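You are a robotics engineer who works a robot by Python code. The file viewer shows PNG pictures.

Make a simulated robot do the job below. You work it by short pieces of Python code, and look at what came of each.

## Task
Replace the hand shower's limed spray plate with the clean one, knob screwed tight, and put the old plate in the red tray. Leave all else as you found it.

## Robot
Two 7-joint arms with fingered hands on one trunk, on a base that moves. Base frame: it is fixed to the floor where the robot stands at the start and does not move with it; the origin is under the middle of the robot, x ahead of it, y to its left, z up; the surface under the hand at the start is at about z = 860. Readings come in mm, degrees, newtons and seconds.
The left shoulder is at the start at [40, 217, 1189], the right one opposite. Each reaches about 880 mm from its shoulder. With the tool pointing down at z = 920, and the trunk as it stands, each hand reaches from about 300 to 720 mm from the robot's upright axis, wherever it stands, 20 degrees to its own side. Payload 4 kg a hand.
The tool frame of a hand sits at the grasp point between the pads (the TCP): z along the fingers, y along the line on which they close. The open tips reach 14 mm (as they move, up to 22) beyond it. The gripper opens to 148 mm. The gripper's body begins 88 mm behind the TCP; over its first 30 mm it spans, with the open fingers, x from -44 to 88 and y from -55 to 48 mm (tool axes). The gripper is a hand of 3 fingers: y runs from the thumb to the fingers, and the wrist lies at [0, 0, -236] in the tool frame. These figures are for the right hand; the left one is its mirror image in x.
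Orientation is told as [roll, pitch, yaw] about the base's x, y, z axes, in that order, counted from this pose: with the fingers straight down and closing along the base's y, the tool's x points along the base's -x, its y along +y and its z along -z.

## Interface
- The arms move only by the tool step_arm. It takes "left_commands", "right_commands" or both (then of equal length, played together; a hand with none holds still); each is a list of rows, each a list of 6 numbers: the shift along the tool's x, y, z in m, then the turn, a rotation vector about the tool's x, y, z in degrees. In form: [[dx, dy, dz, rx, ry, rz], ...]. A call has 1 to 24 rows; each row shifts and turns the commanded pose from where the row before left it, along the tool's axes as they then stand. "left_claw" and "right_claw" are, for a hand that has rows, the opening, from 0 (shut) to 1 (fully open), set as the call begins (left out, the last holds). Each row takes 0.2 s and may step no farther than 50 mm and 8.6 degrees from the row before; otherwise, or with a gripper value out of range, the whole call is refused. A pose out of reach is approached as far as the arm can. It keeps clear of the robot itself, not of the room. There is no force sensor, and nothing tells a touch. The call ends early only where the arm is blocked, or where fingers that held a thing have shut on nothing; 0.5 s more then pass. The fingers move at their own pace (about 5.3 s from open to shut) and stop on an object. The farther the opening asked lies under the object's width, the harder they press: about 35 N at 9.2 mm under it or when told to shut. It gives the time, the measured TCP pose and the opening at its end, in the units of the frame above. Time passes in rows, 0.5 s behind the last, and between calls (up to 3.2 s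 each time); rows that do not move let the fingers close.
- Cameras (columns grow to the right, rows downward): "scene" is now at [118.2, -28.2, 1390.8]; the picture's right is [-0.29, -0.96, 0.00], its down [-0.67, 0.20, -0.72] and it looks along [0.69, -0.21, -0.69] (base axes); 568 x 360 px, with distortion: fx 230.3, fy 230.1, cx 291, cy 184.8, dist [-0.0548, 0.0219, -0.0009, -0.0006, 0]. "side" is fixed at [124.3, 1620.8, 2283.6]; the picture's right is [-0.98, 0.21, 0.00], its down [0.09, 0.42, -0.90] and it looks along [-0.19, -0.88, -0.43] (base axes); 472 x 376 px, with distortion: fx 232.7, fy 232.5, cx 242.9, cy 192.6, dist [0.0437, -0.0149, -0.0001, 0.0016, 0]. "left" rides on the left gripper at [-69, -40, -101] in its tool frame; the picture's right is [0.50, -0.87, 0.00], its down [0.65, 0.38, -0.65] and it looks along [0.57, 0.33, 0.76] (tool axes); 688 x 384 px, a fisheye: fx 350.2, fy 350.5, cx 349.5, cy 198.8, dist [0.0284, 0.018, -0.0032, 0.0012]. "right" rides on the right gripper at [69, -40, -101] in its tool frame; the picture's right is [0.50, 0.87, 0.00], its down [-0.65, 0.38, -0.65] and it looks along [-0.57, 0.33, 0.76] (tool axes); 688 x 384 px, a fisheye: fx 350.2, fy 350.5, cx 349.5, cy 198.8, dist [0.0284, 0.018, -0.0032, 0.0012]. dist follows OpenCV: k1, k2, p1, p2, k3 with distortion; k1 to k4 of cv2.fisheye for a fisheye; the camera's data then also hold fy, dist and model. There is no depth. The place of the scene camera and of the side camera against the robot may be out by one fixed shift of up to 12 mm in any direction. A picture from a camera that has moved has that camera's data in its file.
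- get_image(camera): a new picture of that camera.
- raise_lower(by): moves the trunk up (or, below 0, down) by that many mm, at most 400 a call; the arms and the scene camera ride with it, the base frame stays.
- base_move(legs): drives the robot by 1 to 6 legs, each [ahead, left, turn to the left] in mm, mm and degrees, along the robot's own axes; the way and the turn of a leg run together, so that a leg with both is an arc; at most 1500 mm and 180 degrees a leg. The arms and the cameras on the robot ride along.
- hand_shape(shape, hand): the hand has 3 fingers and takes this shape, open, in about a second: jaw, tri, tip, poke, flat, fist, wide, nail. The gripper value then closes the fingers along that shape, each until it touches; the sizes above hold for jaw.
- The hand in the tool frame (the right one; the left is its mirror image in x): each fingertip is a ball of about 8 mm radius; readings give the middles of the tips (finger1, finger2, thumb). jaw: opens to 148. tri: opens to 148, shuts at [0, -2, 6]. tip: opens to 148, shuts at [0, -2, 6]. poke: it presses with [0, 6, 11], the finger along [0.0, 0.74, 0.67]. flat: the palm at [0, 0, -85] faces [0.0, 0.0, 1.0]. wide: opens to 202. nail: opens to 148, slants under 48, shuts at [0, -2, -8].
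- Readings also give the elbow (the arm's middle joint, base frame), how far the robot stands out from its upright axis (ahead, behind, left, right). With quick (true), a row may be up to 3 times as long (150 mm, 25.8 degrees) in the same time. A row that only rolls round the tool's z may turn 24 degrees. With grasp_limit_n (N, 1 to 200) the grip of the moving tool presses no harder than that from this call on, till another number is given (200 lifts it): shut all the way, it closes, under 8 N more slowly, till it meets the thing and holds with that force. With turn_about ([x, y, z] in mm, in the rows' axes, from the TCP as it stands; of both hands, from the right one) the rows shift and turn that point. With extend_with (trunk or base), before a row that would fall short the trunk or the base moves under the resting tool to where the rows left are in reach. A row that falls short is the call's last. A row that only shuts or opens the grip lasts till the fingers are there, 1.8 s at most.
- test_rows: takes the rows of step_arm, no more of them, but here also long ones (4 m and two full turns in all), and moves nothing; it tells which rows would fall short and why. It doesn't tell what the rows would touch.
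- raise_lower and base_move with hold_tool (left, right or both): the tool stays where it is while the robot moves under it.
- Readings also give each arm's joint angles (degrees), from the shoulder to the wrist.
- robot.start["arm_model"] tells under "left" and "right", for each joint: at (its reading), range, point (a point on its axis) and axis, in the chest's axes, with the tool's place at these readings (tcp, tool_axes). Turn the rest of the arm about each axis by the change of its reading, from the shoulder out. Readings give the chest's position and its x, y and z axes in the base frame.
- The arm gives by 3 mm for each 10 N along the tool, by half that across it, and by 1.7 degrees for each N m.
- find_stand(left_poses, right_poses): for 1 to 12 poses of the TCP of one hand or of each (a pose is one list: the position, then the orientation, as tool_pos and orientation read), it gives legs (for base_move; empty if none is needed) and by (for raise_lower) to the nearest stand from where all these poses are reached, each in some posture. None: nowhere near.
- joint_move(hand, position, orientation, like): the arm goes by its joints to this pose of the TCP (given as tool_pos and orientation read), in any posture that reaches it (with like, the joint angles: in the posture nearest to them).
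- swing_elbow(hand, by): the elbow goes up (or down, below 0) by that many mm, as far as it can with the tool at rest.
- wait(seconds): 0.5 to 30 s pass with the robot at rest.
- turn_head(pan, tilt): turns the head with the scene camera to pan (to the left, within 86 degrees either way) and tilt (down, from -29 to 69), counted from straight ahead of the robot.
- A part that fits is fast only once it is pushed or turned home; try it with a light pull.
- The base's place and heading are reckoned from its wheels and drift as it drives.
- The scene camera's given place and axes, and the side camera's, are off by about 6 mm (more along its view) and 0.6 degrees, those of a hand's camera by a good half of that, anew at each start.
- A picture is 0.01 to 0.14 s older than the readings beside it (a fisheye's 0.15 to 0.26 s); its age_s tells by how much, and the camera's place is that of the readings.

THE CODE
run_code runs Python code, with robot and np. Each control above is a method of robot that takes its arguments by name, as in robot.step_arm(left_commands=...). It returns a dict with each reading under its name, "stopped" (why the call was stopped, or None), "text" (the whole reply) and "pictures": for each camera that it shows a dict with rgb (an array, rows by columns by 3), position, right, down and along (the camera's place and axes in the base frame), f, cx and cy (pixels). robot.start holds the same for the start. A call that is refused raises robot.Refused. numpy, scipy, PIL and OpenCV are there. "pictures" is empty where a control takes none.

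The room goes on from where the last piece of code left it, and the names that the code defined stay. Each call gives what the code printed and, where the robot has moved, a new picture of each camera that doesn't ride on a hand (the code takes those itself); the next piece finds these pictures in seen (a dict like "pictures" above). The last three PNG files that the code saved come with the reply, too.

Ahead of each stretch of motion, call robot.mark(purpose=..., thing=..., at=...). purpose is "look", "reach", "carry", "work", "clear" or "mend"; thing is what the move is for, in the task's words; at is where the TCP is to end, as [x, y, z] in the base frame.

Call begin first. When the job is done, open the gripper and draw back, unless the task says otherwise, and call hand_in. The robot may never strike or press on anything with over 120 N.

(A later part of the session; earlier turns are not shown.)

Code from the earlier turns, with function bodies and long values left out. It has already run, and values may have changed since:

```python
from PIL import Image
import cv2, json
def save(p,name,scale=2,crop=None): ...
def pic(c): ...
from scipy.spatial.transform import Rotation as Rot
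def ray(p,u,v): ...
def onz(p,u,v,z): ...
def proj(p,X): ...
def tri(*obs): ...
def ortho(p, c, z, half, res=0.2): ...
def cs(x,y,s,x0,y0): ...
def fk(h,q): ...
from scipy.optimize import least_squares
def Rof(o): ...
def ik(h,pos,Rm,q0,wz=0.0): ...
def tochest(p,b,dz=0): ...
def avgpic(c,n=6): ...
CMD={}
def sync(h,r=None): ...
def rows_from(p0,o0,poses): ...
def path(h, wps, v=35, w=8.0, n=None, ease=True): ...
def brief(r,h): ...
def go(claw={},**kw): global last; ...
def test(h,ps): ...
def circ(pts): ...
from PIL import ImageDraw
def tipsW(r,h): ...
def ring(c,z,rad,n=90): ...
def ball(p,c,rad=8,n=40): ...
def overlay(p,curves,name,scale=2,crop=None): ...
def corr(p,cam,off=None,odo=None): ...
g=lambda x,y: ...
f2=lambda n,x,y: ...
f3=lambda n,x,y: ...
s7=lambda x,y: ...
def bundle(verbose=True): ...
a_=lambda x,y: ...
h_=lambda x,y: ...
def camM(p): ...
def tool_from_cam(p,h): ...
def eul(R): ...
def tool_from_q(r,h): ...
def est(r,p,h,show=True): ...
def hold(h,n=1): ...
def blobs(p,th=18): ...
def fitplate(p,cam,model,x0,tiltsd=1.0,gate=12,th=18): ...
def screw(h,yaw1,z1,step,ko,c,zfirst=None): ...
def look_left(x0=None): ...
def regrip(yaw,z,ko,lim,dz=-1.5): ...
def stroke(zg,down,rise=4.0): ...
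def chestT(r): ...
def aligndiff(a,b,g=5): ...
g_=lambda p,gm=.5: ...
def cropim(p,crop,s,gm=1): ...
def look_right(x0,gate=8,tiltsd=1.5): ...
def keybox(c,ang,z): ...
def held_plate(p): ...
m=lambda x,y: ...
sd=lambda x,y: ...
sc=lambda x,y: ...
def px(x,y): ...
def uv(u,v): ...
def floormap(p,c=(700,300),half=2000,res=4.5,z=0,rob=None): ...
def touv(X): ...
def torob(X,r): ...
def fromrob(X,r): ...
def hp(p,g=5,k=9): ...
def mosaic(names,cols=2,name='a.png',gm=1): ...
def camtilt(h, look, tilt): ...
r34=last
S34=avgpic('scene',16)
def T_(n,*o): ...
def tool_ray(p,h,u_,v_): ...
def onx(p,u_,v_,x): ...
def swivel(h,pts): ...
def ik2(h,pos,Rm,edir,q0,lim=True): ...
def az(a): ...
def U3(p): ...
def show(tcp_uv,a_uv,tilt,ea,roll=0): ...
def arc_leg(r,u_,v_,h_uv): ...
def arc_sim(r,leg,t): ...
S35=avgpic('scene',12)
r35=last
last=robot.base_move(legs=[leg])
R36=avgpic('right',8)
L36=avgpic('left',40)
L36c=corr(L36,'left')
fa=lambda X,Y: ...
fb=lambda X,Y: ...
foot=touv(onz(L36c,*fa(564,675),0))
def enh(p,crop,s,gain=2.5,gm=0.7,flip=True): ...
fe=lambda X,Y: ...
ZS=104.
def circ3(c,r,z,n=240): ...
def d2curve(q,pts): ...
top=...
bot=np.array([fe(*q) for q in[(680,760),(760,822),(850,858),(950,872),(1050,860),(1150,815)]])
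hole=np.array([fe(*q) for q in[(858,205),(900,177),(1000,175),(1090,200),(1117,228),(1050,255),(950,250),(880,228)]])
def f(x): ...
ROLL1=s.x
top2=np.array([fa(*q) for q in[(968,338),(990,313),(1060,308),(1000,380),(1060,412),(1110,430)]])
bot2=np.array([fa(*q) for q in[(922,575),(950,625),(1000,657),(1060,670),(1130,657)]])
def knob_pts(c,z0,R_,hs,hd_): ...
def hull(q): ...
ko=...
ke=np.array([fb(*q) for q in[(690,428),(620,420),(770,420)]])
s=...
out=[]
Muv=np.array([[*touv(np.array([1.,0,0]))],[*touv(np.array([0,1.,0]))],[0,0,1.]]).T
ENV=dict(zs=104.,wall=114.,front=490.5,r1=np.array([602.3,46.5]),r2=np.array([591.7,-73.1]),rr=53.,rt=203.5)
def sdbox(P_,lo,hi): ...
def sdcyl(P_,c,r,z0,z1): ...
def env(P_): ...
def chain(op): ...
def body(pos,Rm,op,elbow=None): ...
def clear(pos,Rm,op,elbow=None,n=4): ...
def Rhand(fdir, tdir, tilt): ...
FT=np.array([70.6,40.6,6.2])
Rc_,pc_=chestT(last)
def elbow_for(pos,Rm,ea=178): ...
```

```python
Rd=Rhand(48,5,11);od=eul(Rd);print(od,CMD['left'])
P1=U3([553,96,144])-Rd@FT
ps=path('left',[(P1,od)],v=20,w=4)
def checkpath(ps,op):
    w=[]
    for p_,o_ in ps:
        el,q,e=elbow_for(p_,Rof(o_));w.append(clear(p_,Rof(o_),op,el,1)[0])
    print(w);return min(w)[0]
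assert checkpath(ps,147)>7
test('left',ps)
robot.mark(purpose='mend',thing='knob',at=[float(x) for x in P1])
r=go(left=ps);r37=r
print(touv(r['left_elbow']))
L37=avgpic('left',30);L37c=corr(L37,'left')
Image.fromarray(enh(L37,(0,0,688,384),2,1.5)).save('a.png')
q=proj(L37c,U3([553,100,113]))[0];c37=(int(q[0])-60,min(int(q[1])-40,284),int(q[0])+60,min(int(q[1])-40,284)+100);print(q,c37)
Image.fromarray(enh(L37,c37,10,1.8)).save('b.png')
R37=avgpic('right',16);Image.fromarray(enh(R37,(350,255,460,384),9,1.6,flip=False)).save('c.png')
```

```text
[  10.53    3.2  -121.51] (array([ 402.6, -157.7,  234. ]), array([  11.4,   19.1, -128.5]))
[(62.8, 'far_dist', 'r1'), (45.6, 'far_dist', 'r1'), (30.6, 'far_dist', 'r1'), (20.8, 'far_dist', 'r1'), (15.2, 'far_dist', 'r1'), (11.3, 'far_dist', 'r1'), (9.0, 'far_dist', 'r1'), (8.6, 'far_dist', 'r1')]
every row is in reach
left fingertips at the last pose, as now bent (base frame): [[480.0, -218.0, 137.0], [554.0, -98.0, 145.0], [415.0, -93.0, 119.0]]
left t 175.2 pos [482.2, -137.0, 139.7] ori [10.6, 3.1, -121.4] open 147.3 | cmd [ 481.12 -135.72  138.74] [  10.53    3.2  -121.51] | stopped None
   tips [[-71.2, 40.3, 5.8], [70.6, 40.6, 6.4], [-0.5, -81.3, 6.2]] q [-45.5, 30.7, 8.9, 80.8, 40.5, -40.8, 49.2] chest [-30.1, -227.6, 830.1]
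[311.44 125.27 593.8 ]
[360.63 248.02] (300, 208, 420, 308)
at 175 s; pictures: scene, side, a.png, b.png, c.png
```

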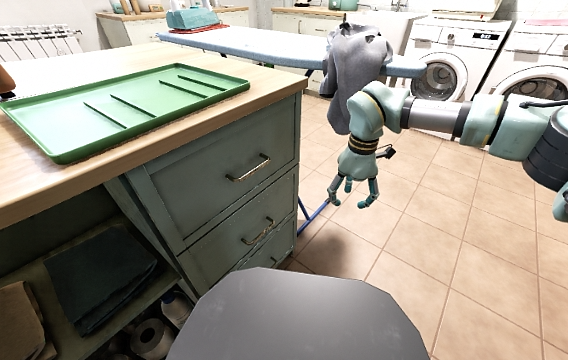

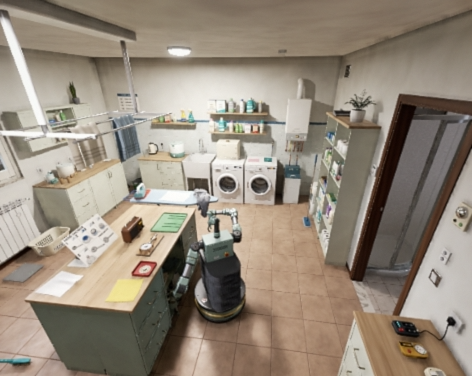

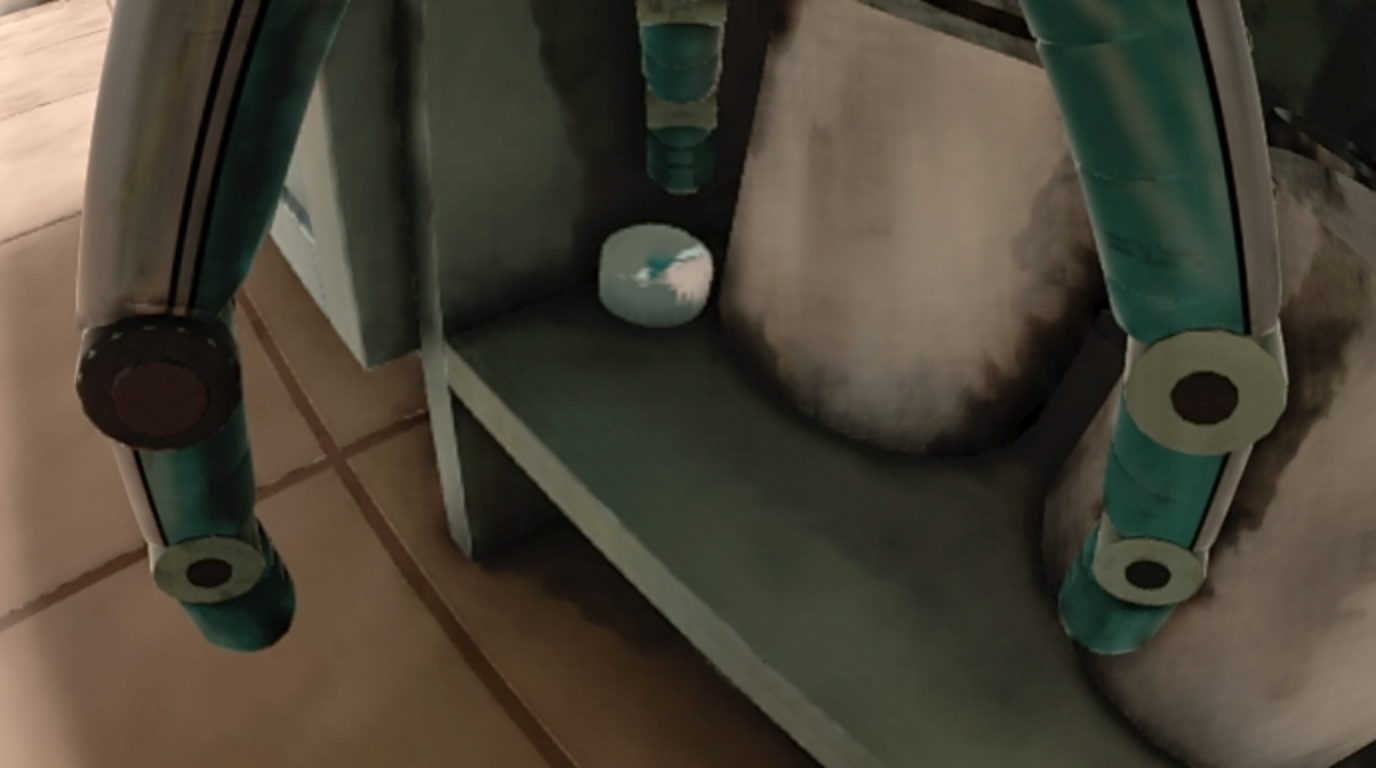

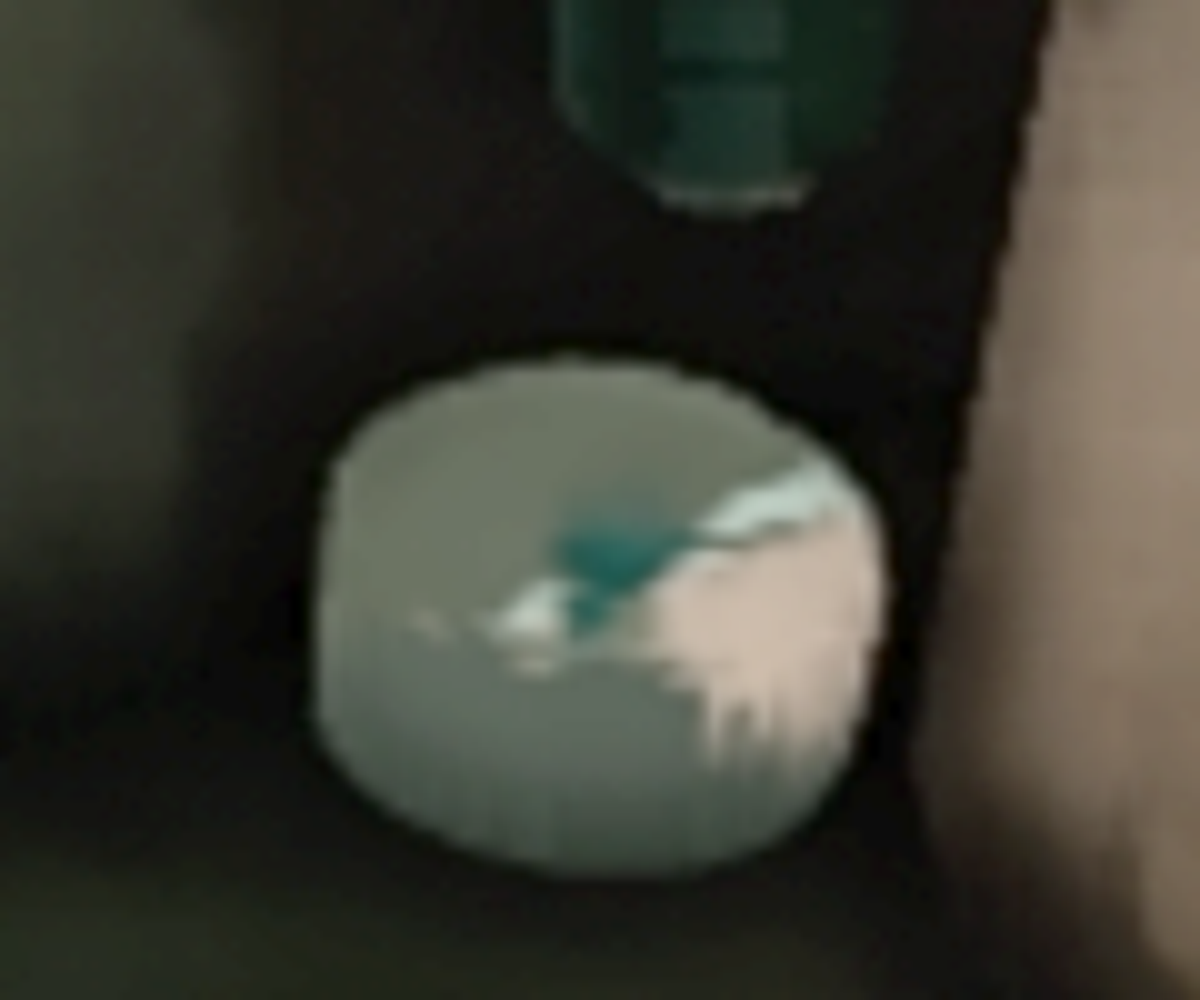

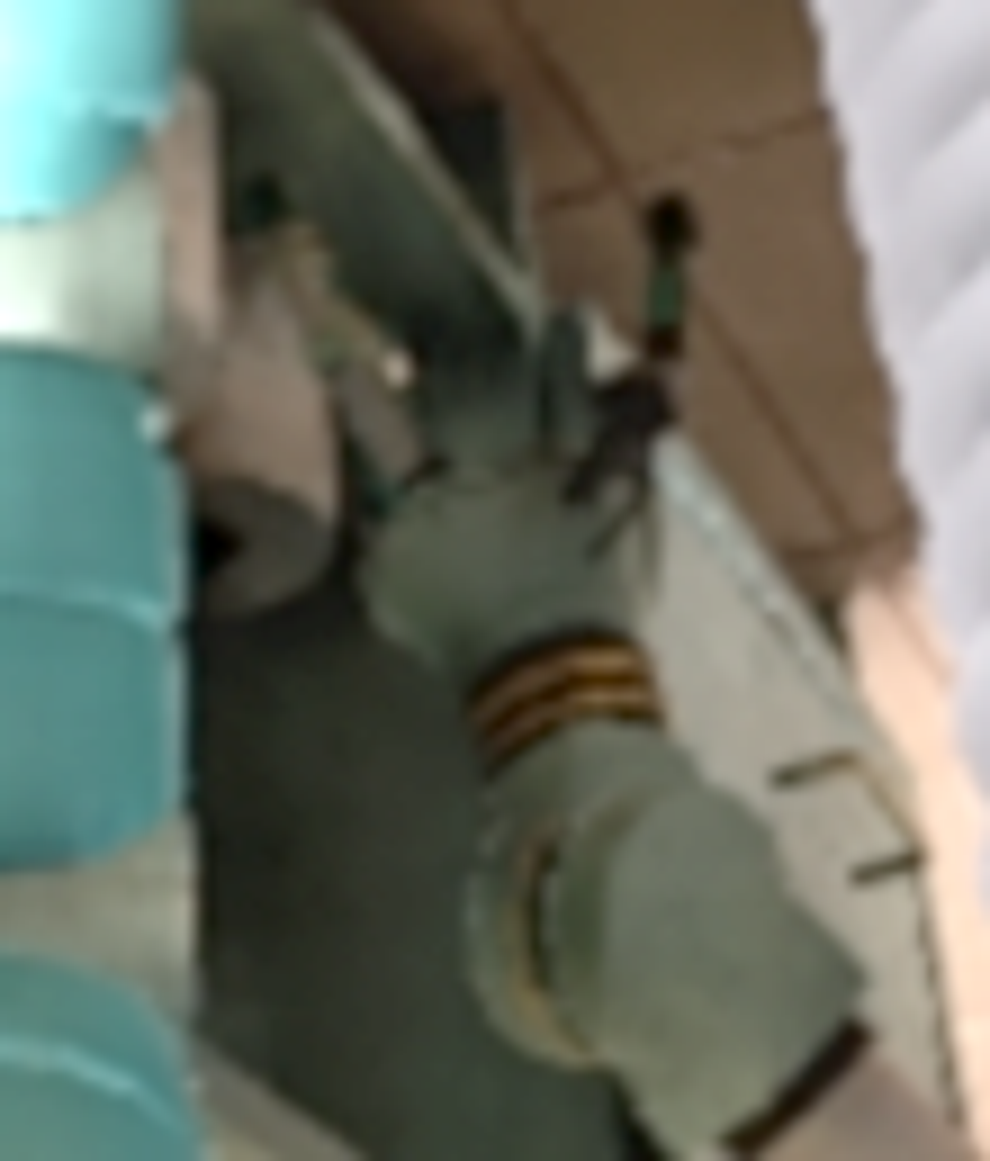

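```python
fc=lambda X,Y:(420-X/10-.5,308-Y/10-.5)
k2=np.array([fc(*q) for q in[(315,560),(332,465),(400,404),(500,365),(580,356),(680,368),(770,410),(850,480),(886,570),(872,700),(830,790),(740,857),(620,881),(520,872),(400,825),(318,725)]])
def f(x): return np.r_[d2curve(hull(proj(L36c,knob_pts(x[:2],x[5],x[2],x[3],x[4]))),ko),d2curve(proj(L36c,circ3(x[:2],x[2],x[5]+x[3])),ke),d2curve(hull(proj(L37c,knob_pts(x[:2],x[5],x[2],x[3],x[4]))),k2)]
s=least_squares(f,[553,100,16.3,13.2,4.4,104],diff_step=1e-4);print(s.x,np.abs(s.fun).max())
for R_ in(15.5,16,16.5):
    s=least_squares(lambda x:d2curve(hull(proj(L37c,knob_pts(x[:2],x[2],R_,x[3],x[4]))),k2),[553,100,104,13,4.4],diff_step=1e-4);print(R_,s.x,np.abs(s.fun).max())
T_('corner',(L36c,*fb(125,692)),(L37c,*fa(446,340)));T_('foot',(L36c,*fa(564,675)),(L37c,*fa(472,560)));T_('tile',(L36c,*fa(443,625)),(L37c,*fa(334,457)))
T_('drawer',(L36c,*fe(150,900)),(L37c,*fa(368,367)))
print('foot',touv(onz(L37c,*fa(472,560),0)),'tile',touv(onz(L37c,*fa(334,457),0)))
for z in(100,104,108): print(z,[touv(onz(L37c,*fa(*q),z)).round(1) for q in((446,340),(640,548),(880,765))])
t_,R_=tool_from_cam(L37,'left');print('tip via cam',touv(t_+R_@FT),'via reading',touv(np.array(r37['left_tool_pos'])+Rof(r37['left_orientation'])@FT),proj(L37c,t_+R_@FT),fc(727,55))
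im=Image.fromarray(enh(L37,(0,0,688,384),2,1.8));dr=ImageDraw.Draw(im)
def dl(X,p=None,col=(255,0,0)): dr.line([((687.5-a)*2,(383.5-b)*2) for a,b in proj(p or L37c,X)],fill=col)
dl(circ3(ENV['r1'],52,104));dl(circ3(ENV['r1'],52,203));dl(circ3(ENV['r2'],52,104));dl([U3([491+t,114+.016*t,104]) for t in range(0,120,5)]);dl([U3([491,114,t]) for t in range(0,300,5)]);dl([U3([492+.016*t,114-t,104]) for t in range(0,300,5)])
im.save('a.png')
print(swivel('left',fk('left',np.array(r37['left_joint angles']))[2]));print([ (ea,touv(elbow_for(CMD['left'][0],Rd,ea)[0]).round()) for ea in(178,170,165,160)])
```

```text
[549.56  96.08  16.01  12.36   6.37 108.23] 1.1818070518302586
15.5 [544.95  91.27 113.16  10.74   7.9 ] 0.9377632929808677
16 [548.66  95.   109.52  11.11   8.14] 0.9332565528660468
16.5 [552.32  98.68 105.93  11.44   8.42] 0.9375742346108431
corner [492.3 114.3 104. ] [0.2, 0.2]
foot [490.8 114.   -0.3] [0.2, 0.2]
tile [466.7 190.8   0.3] [0.0, 0.0]
drawer [471.8 123.6  97.1] [0.5, 0.5]
foot [490.74 113.64   0.  ] tile [466.79 191.06   0.  ]
100 [array([494.4, 119.2, 100. ]), array([495.1,  34.7, 100. ]), array([497.6, -31.5, 100. ])]
104 [array([492.4, 114.6, 104. ]), array([493. ,  32.9, 104. ]), array([495.4, -31.2, 104. ])]
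108 [array([490.4, 110. , 108. ]), array([491.,  31., 108.]), array([493.3, -31. , 108. ])]
tip via cam [554.67  96.99 145.21] via reading [554.56  95.3  144.89] [[348.14 295.96]] (346.8, 302.0)
(array([-0.96,  0.18,  0.19]), array([-0.08,  0.5 , -0.86]))
[(178, array([277., 115., 570.])), (170, array([295., 123., 581.])), (165, array([307., 127., 587.])), (160, array([319., 130., 594.]))]
at 175 s; pictures: a.png
```

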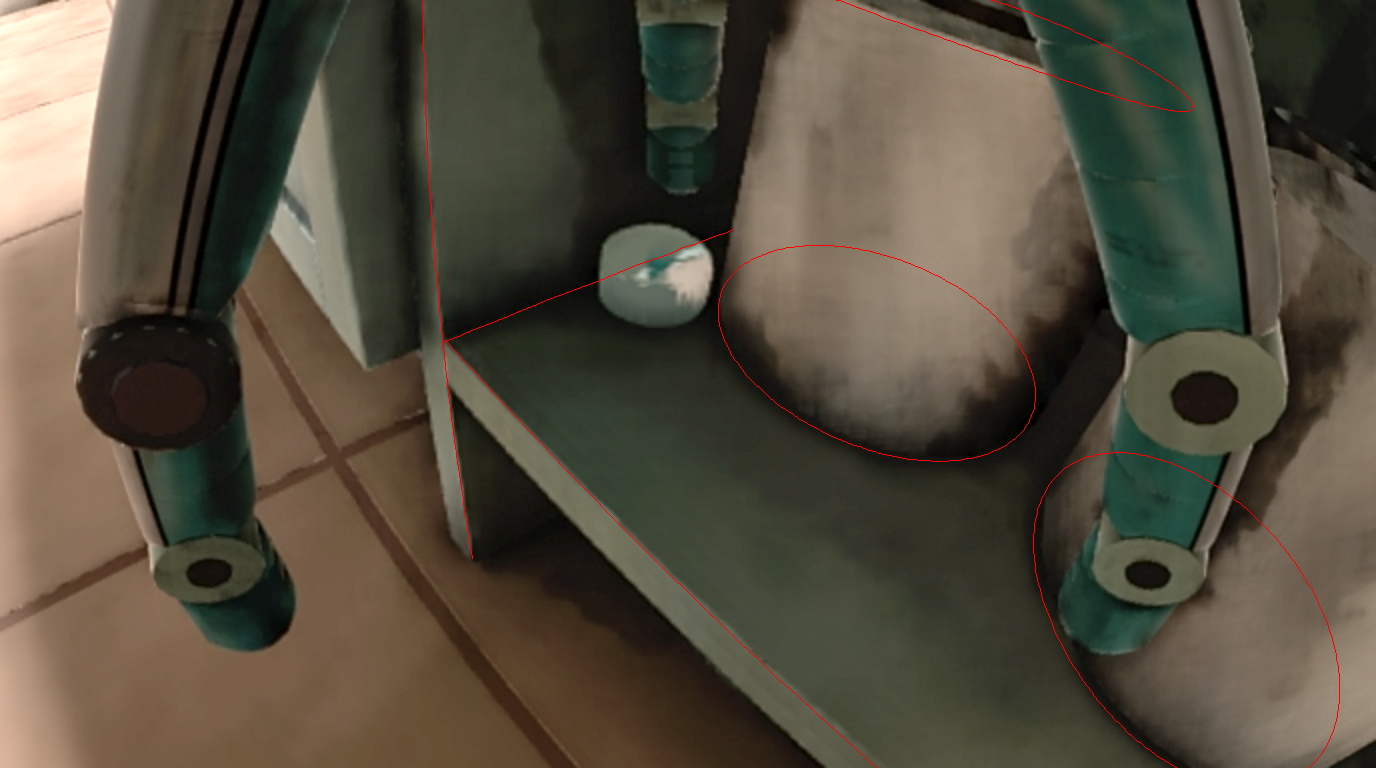

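```python
DOFF=np.array([1.7,1.0,1.2])
def tipP(t): return U3(np.array(t)-DOFF)-Rd@FT
def knob_sil(p,guess,show='b.png'):
    # fit knob (R=16) to the brightness edge along rays from the guessed outline
    pc=corr(p,'left');g=p['rgb'].astype(np.float32).mean(2);x=np.array(guess,float)
    for it,w in enumerate((7,4,2.5)):
        H=hull(proj(pc,knob_pts(x[:2],x[2],16,12,7)));c=H[:-1].mean(0)
        sl=np.r_[0,np.cumsum(np.linalg.norm(np.diff(H,axis=0),axis=1))];ss=np.linspace(0,sl[-1],49)[:-1]
        Q=np.c_[np.interp(ss,sl,H[:,0]),np.interp(ss,sl,H[:,1])];E_=[]
        for q in Q:
            n=(q-c)/np.linalg.norm(q-c);t=np.arange(-w,w+.01,.25);S_=(q+t[:,None]*n).astype(np.float32)
            v=cv2.remap(g,S_[:,0][None],S_[:,1][None],cv2.INTER_CUBIC)[0];d=-np.gradient(v);i=d.argmax()
            if d[i]>0.6: E_.append(S_[i])
        E_=np.array(E_,float)
        s=least_squares(lambda y:d2curve(hull(proj(pc,knob_pts(y,x[2],16,12,7))),E_),x[:2],diff_step=1e-4,loss='cauchy',f_scale=.7);x[:2]=s.x
    cr=(int(c[0])-70,int(min(c[1]-45,264)),int(c[0])+70,int(min(c[1]-45,264))+120)
    im=Image.fromarray(enh(p,cr,8,1.8));dr=ImageDraw.Draw(im)
    dr.line([((cr[2]-.5-a)*8,(cr[3]-.5-b)*8) for a,b in hull(proj(pc,knob_pts(x[:2],x[2],16,12,7)))],fill=(255,0,0));im.save(show)
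    return x,np.median(s.fun),len(E_)
print(knob_sil(L37,[549.6,96.1,108.2]))
ps=[(tipP([557,100.5,141]),od),(tipP([558.5,103,136]),od),(tipP([558.8,103.3,132.5]),od),(tipP([558.8,103.3,130.3]),od)]
r=go(left=ps);r38=r
L38=avgpic('left',20);t_,R_=tool_from_cam(L38,'left');print('tip',touv(t_+R_@np.array(r['left_fingertips'][1])),eul(R_))
print(knob_sil(L38,[549.6,96.1,108.2]))
Image.fromarray(enh(L38,(0,0,688,384),2,1.8)).save('a.png')
```

```text
(array([550.09,  96.33, 108.2 ]), np.float64(0.47738843765354555), 48)
left t 176.7 pos [488.7, -131.3, 124.6] ori [10.6, 3.2, -121.6] open 148.0 | cmd [ 487.11 -131.18  123.84] [  10.53    3.2  -121.51] | stopped None
   tips [[-71.2, 40.3, 5.8], [70.4, 40.9, 7.1], [-0.5, -81.3, 6.2]] q [-43.3, 31.1, 7.0, 75.5, 41.2, -37.1, 46.2] chest [-30.2, -227.6, 830.1]
tip [558.64 103.04 129.53] [  10.66    3.23 -121.61]
(array([549.32,  96.25, 108.2 ]), np.float64(0.48079725914709426), 48)
at 177 s; pictures: scene, side, b.png, a.png
```

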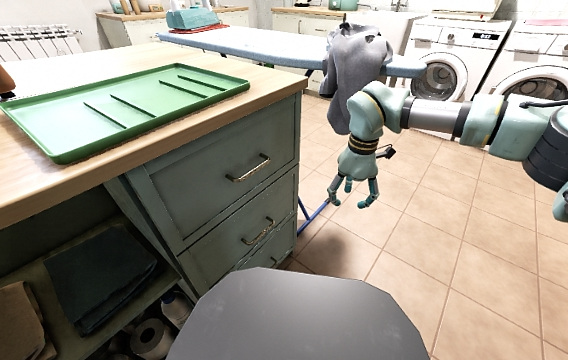

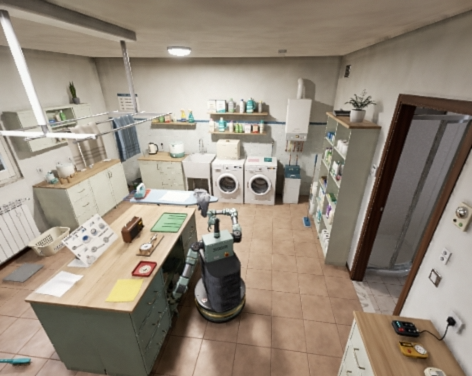

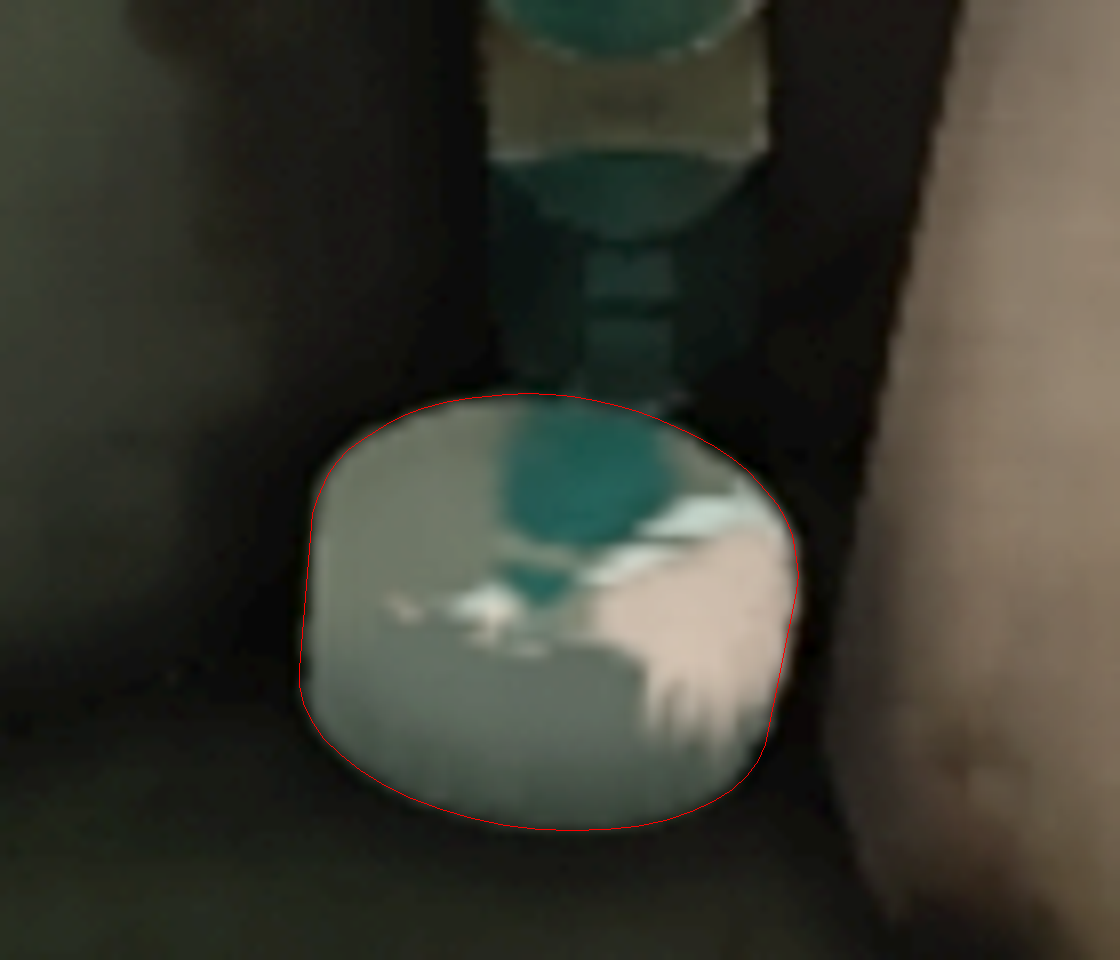

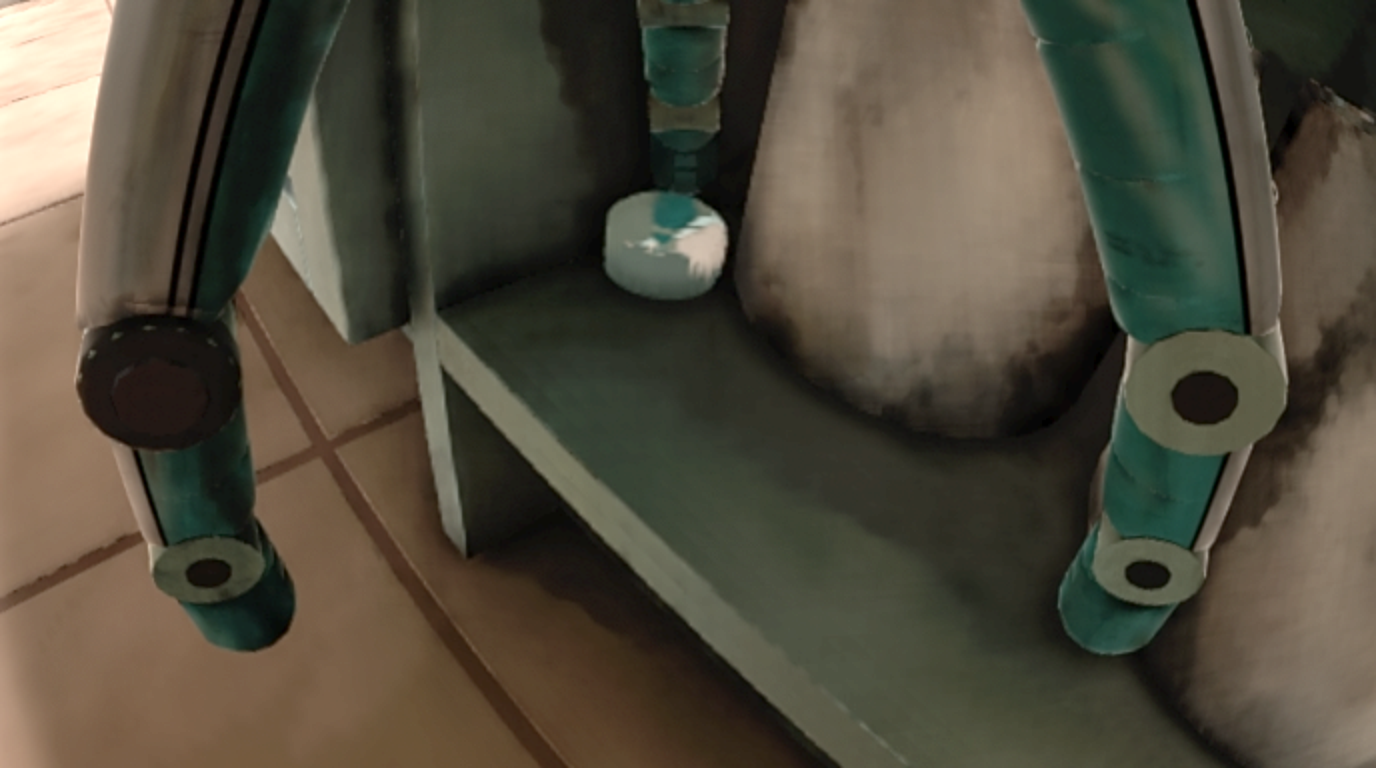

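```python
TIP=np.array([558.8,103.3,130.3]);KG=np.array([549.3,96.2,108.2])
def drag(psi,dist,dz=0,n=4,psi2=None):
    global TIP,KG,Lk
    ps=[];t0=TIP.copy();wt=np.ones(n);wt[0]=wt[-1]=.6;wt/=wt.sum()
    for w,a in zip(wt,np.linspace(psi,psi if psi2 is None else psi2,n)):
        TIP=TIP-az(a)*dist*w+[0,0,dz*w];ps.append((tipP(TIP),od))
    r=go(left=ps)
    Lk=avgpic('left',16);t_,R_=tool_from_cam(Lk,'left');tp=touv(t_+R_@np.array(r['left_fingertips'][1]))
    g=KG+np.r_[(TIP-t0)[:2]*.9,0];x,e,n_=knob_sil(Lk,g);KG=x;d=tp-x
    print('tip',tp,'knob',x,e,n_,'offset',np.hypot(*d[:2]).round(1),np.degrees(np.arctan2(d[1],d[0])).round(),'elbow',touv(r['left_elbow']))
    Image.fromarray(enh(Lk,(0,0,688,384),2,1.8)).save('a.png')
drag(33,16)
```

```text
left t 178.1 pos [472.0, -133.2, 123.1] ori [10.6, 3.2, -121.4] open 148.0 | cmd [ 471.53 -134.83  123.84] [  10.53    3.2  -121.51] | stopped None
   tips [[-71.2, 40.3, 5.8], [71.3, 40.8, 5.6], [-0.5, -81.3, 6.2]] q [-43.7, 28.8, 7.9, 77.8, 38.4, -39.0, 48.1] chest [-30.2, -227.6, 830.1]
tip [544.17  95.19 130.54] knob [541.91  93.39 108.2 ] 0.2977954573157187 45 offset 2.9 39.0 elbow [304.61 117.39 581.7 ]
at 178 s; pictures: scene, side, b.png, a.png
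```

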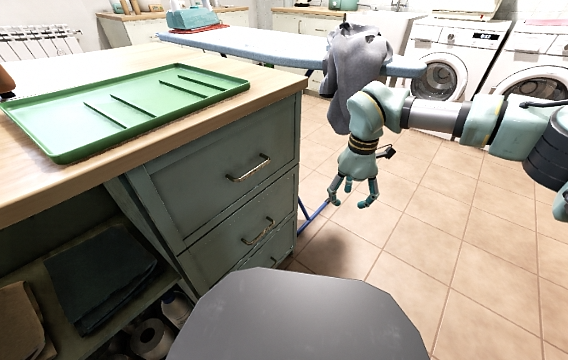

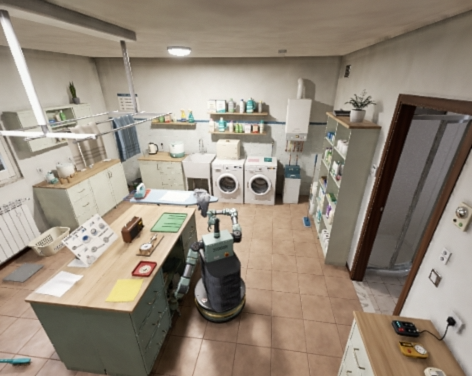

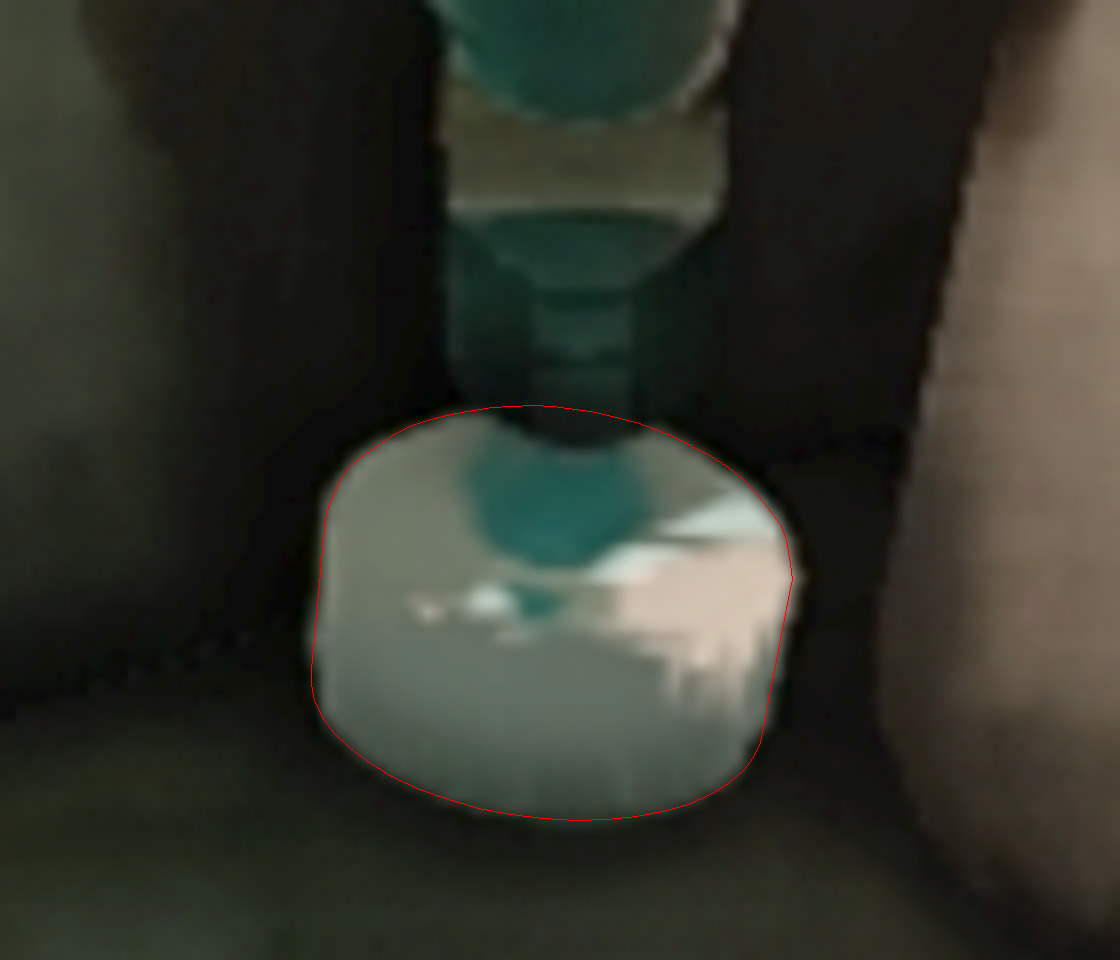

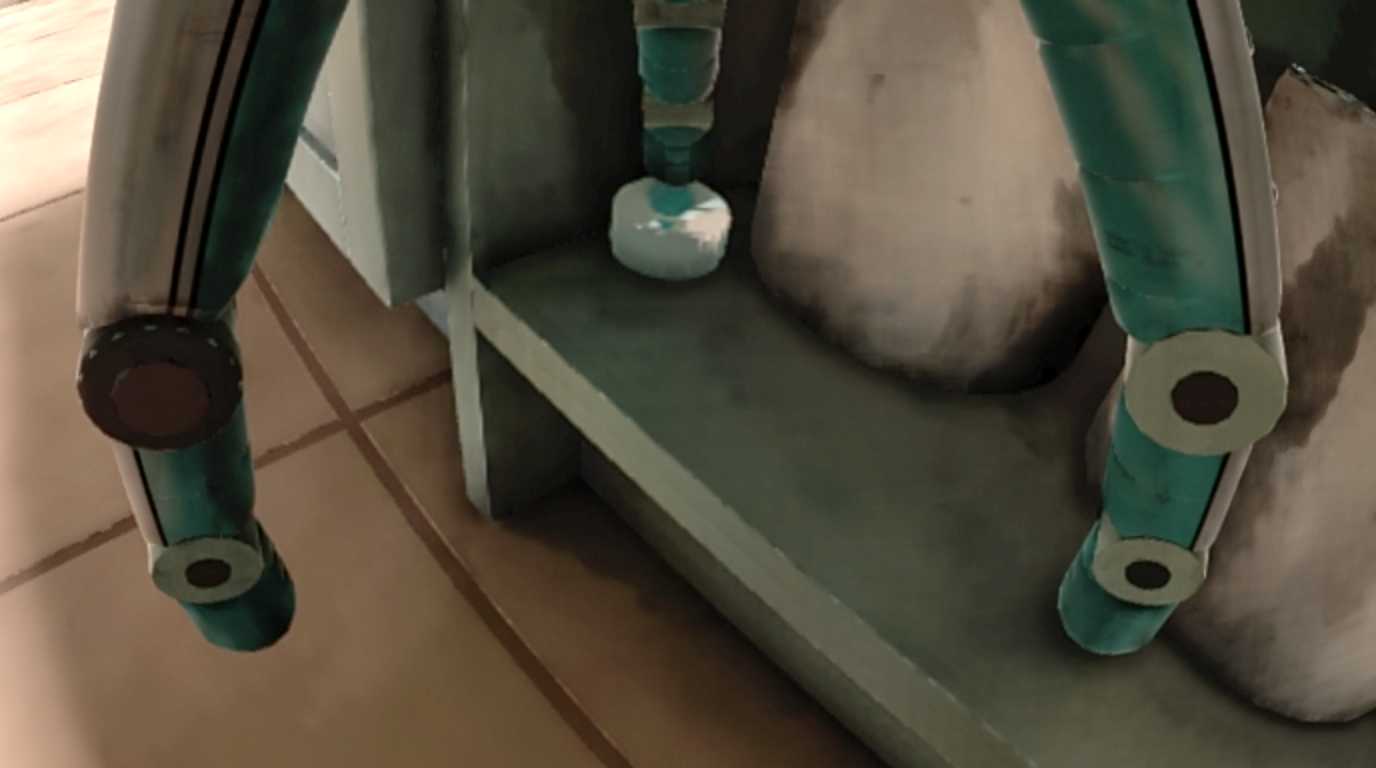

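```python
L39=Lk
drag(55,8,n=3)
```

```text
left t 179.3 pos [465.3, -139.6, 125.3] ori [10.6, 3.1, -121.4] open 147.6 | cmd [ 464.99 -139.44  123.84] [  10.53    3.2  -121.51] | stopped None
   tips [[-71.2, 40.3, 5.8], [70.7, 40.5, 5.8], [-0.5, -81.3, 6.2]] q [-43.6, 27.8, 8.4, 79.1, 37.3, -40.4, 49.1] chest [-30.2, -227.6, 830.1]
tip [538.9   87.41 130.54] knob [537.96  86.79 108.2 ] 0.419732689980979 43 offset 1.1 33.0 elbow [299.06 115.07 578.3 ]
at 179 s; pictures: scene, side, b.png, a.png
```

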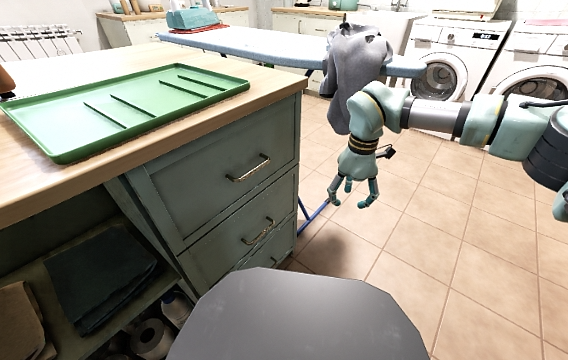

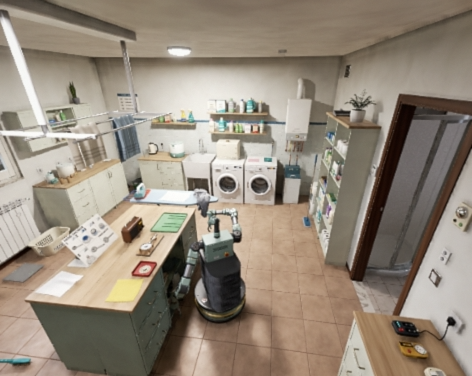

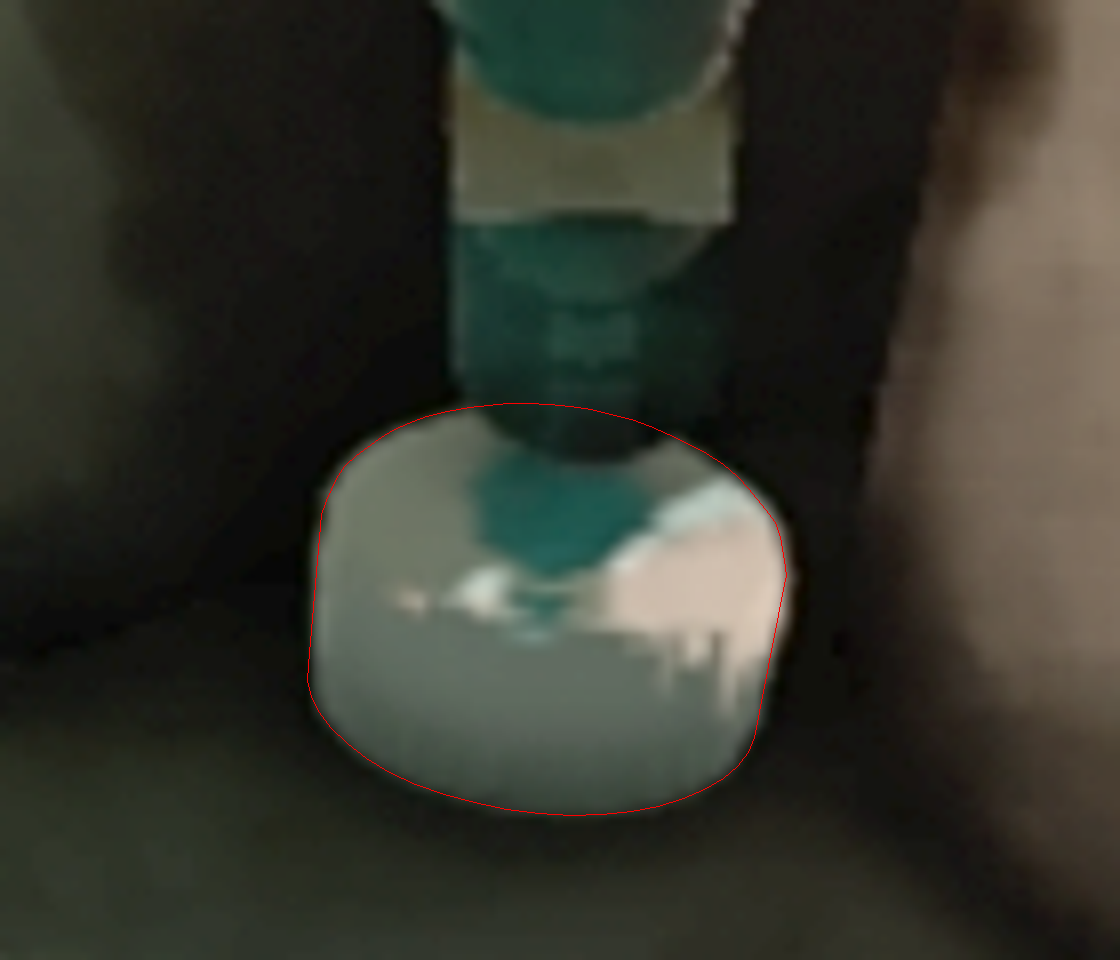

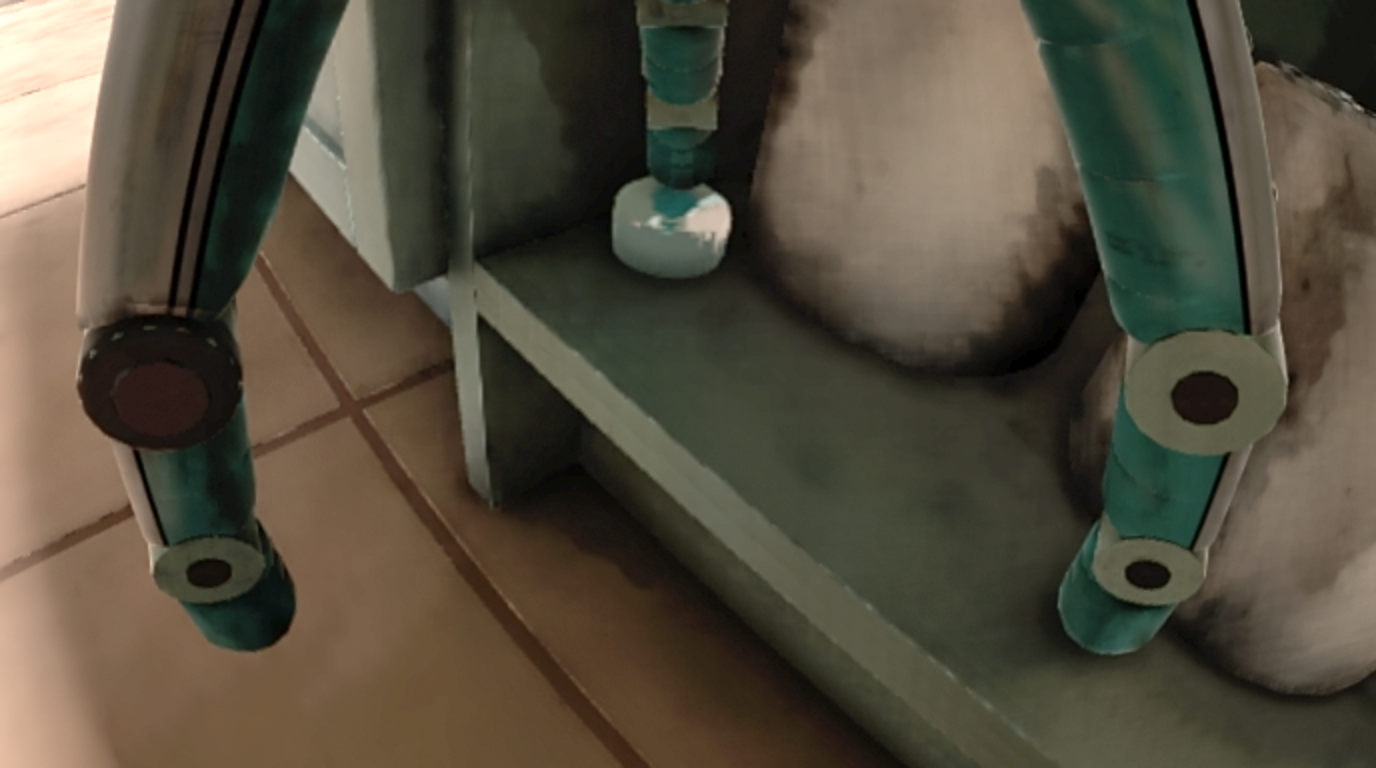

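```python
L40=Lk
for c in([516,50],[514,44],[518,54],[515,38]):
  for fdir,tdir,tilt in((58,25,5),(64,25,5)):
    Rm=Rhand(fdir,tdir,tilt);pos=U3([*c,104+17]);el,q,e=elbow_for(pos,Rm,163)
    print(c,(fdir,tdir,tilt),[x for x in clear(pos,Rm,44,el,9) if x[2]!='shelf'][:5])
drag(56,18,n=4,psi2=60)
```

```text
[516, 50] (58, 25, 5) [(3.5, 'forearm', 'upper'), (7.3, 'forearm', 'drawer'), (8.6, 'far_prox', 'wall'), (9.9, 'far_mid', 'wall'), (10.3, 'palm', 'r1')]
[516, 50] (64, 25, 5) [(3.5, 'forearm', 'upper'), (5.6, 'far_prox', 'wall'), (6.9, 'far_mid', 'wall'), (7.3, 'forearm', 'drawer'), (10.0, 'palm', 'r1')]
[514, 44] (58, 25, 5) [(5.3, 'forearm', 'upper'), (11.6, 'palm', 'r1'), (11.7, 'forearm', 'drawer'), (12.8, 'far_prox', 'r1'), (13.3, 'far_mid', 'r1')]
[514, 44] (64, 25, 5) [(5.3, 'forearm', 'upper'), (11.6, 'far_prox', 'wall'), (11.7, 'forearm', 'drawer'), (11.8, 'palm', 'r1'), (12.9, 'far_mid', 'wall')]
[518, 54] (58, 25, 5) [(1.8, 'forearm', 'upper'), (4.2, 'forearm', 'drawer'), (4.6, 'far_prox', 'wall'), (5.9, 'far_mid', 'wall'), (8.2, 'forearm', 'wall')]
[518, 54] (64, 25, 5) [(1.7, 'far_prox', 'wall'), (1.8, 'forearm', 'upper'), (3.0, 'far_mid', 'wall'), (4.2, 'forearm', 'drawer'), (6.6, 'f150_prox', 'r1')]
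[515, 38] (58, 25, 5) [(4.6, 'forearm', 'upper'), (8.7, 'far_prox', 'r1'), (9.7, 'far_mid', 'r1'), (11.0, 'far_dist', 'r1'), (11.3, 'palm', 'r1')]
[515, 38] (64, 25, 5) [(4.6, 'forearm', 'upper'), (11.5, 'palm', 'r1'), (14.3, 'far_mid', 'r1'), (14.6, 'far_prox', 'r1'), (14.9, 'far_dist', 'r1')]
left t 180.5 pos [452.7, -149.6, 124.4] ori [10.5, 3.3, -121.4] open 147.5 | cmd [ 450.85 -150.57  123.84] [  10.53    3.2  -121.51] | stopped None
   tips [[-71.2, 40.3, 5.8], [70.7, 40.5, 5.8], [-0.5, -81.3, 6.2]] q [-43.1, 25.7, 8.9, 81.6, 34.8, -43.3, 51.0] chest [-30.3, -227.6, 830.1]
tip [529.59  73.78 130.25] knob [520.82  66.68 108.2 ] 1.201170817203251 15 offset 11.3 39.0 elbow [287.57 111.57 572.8 ]
at 180 s; pictures: scene, side, b.png, a.png
```

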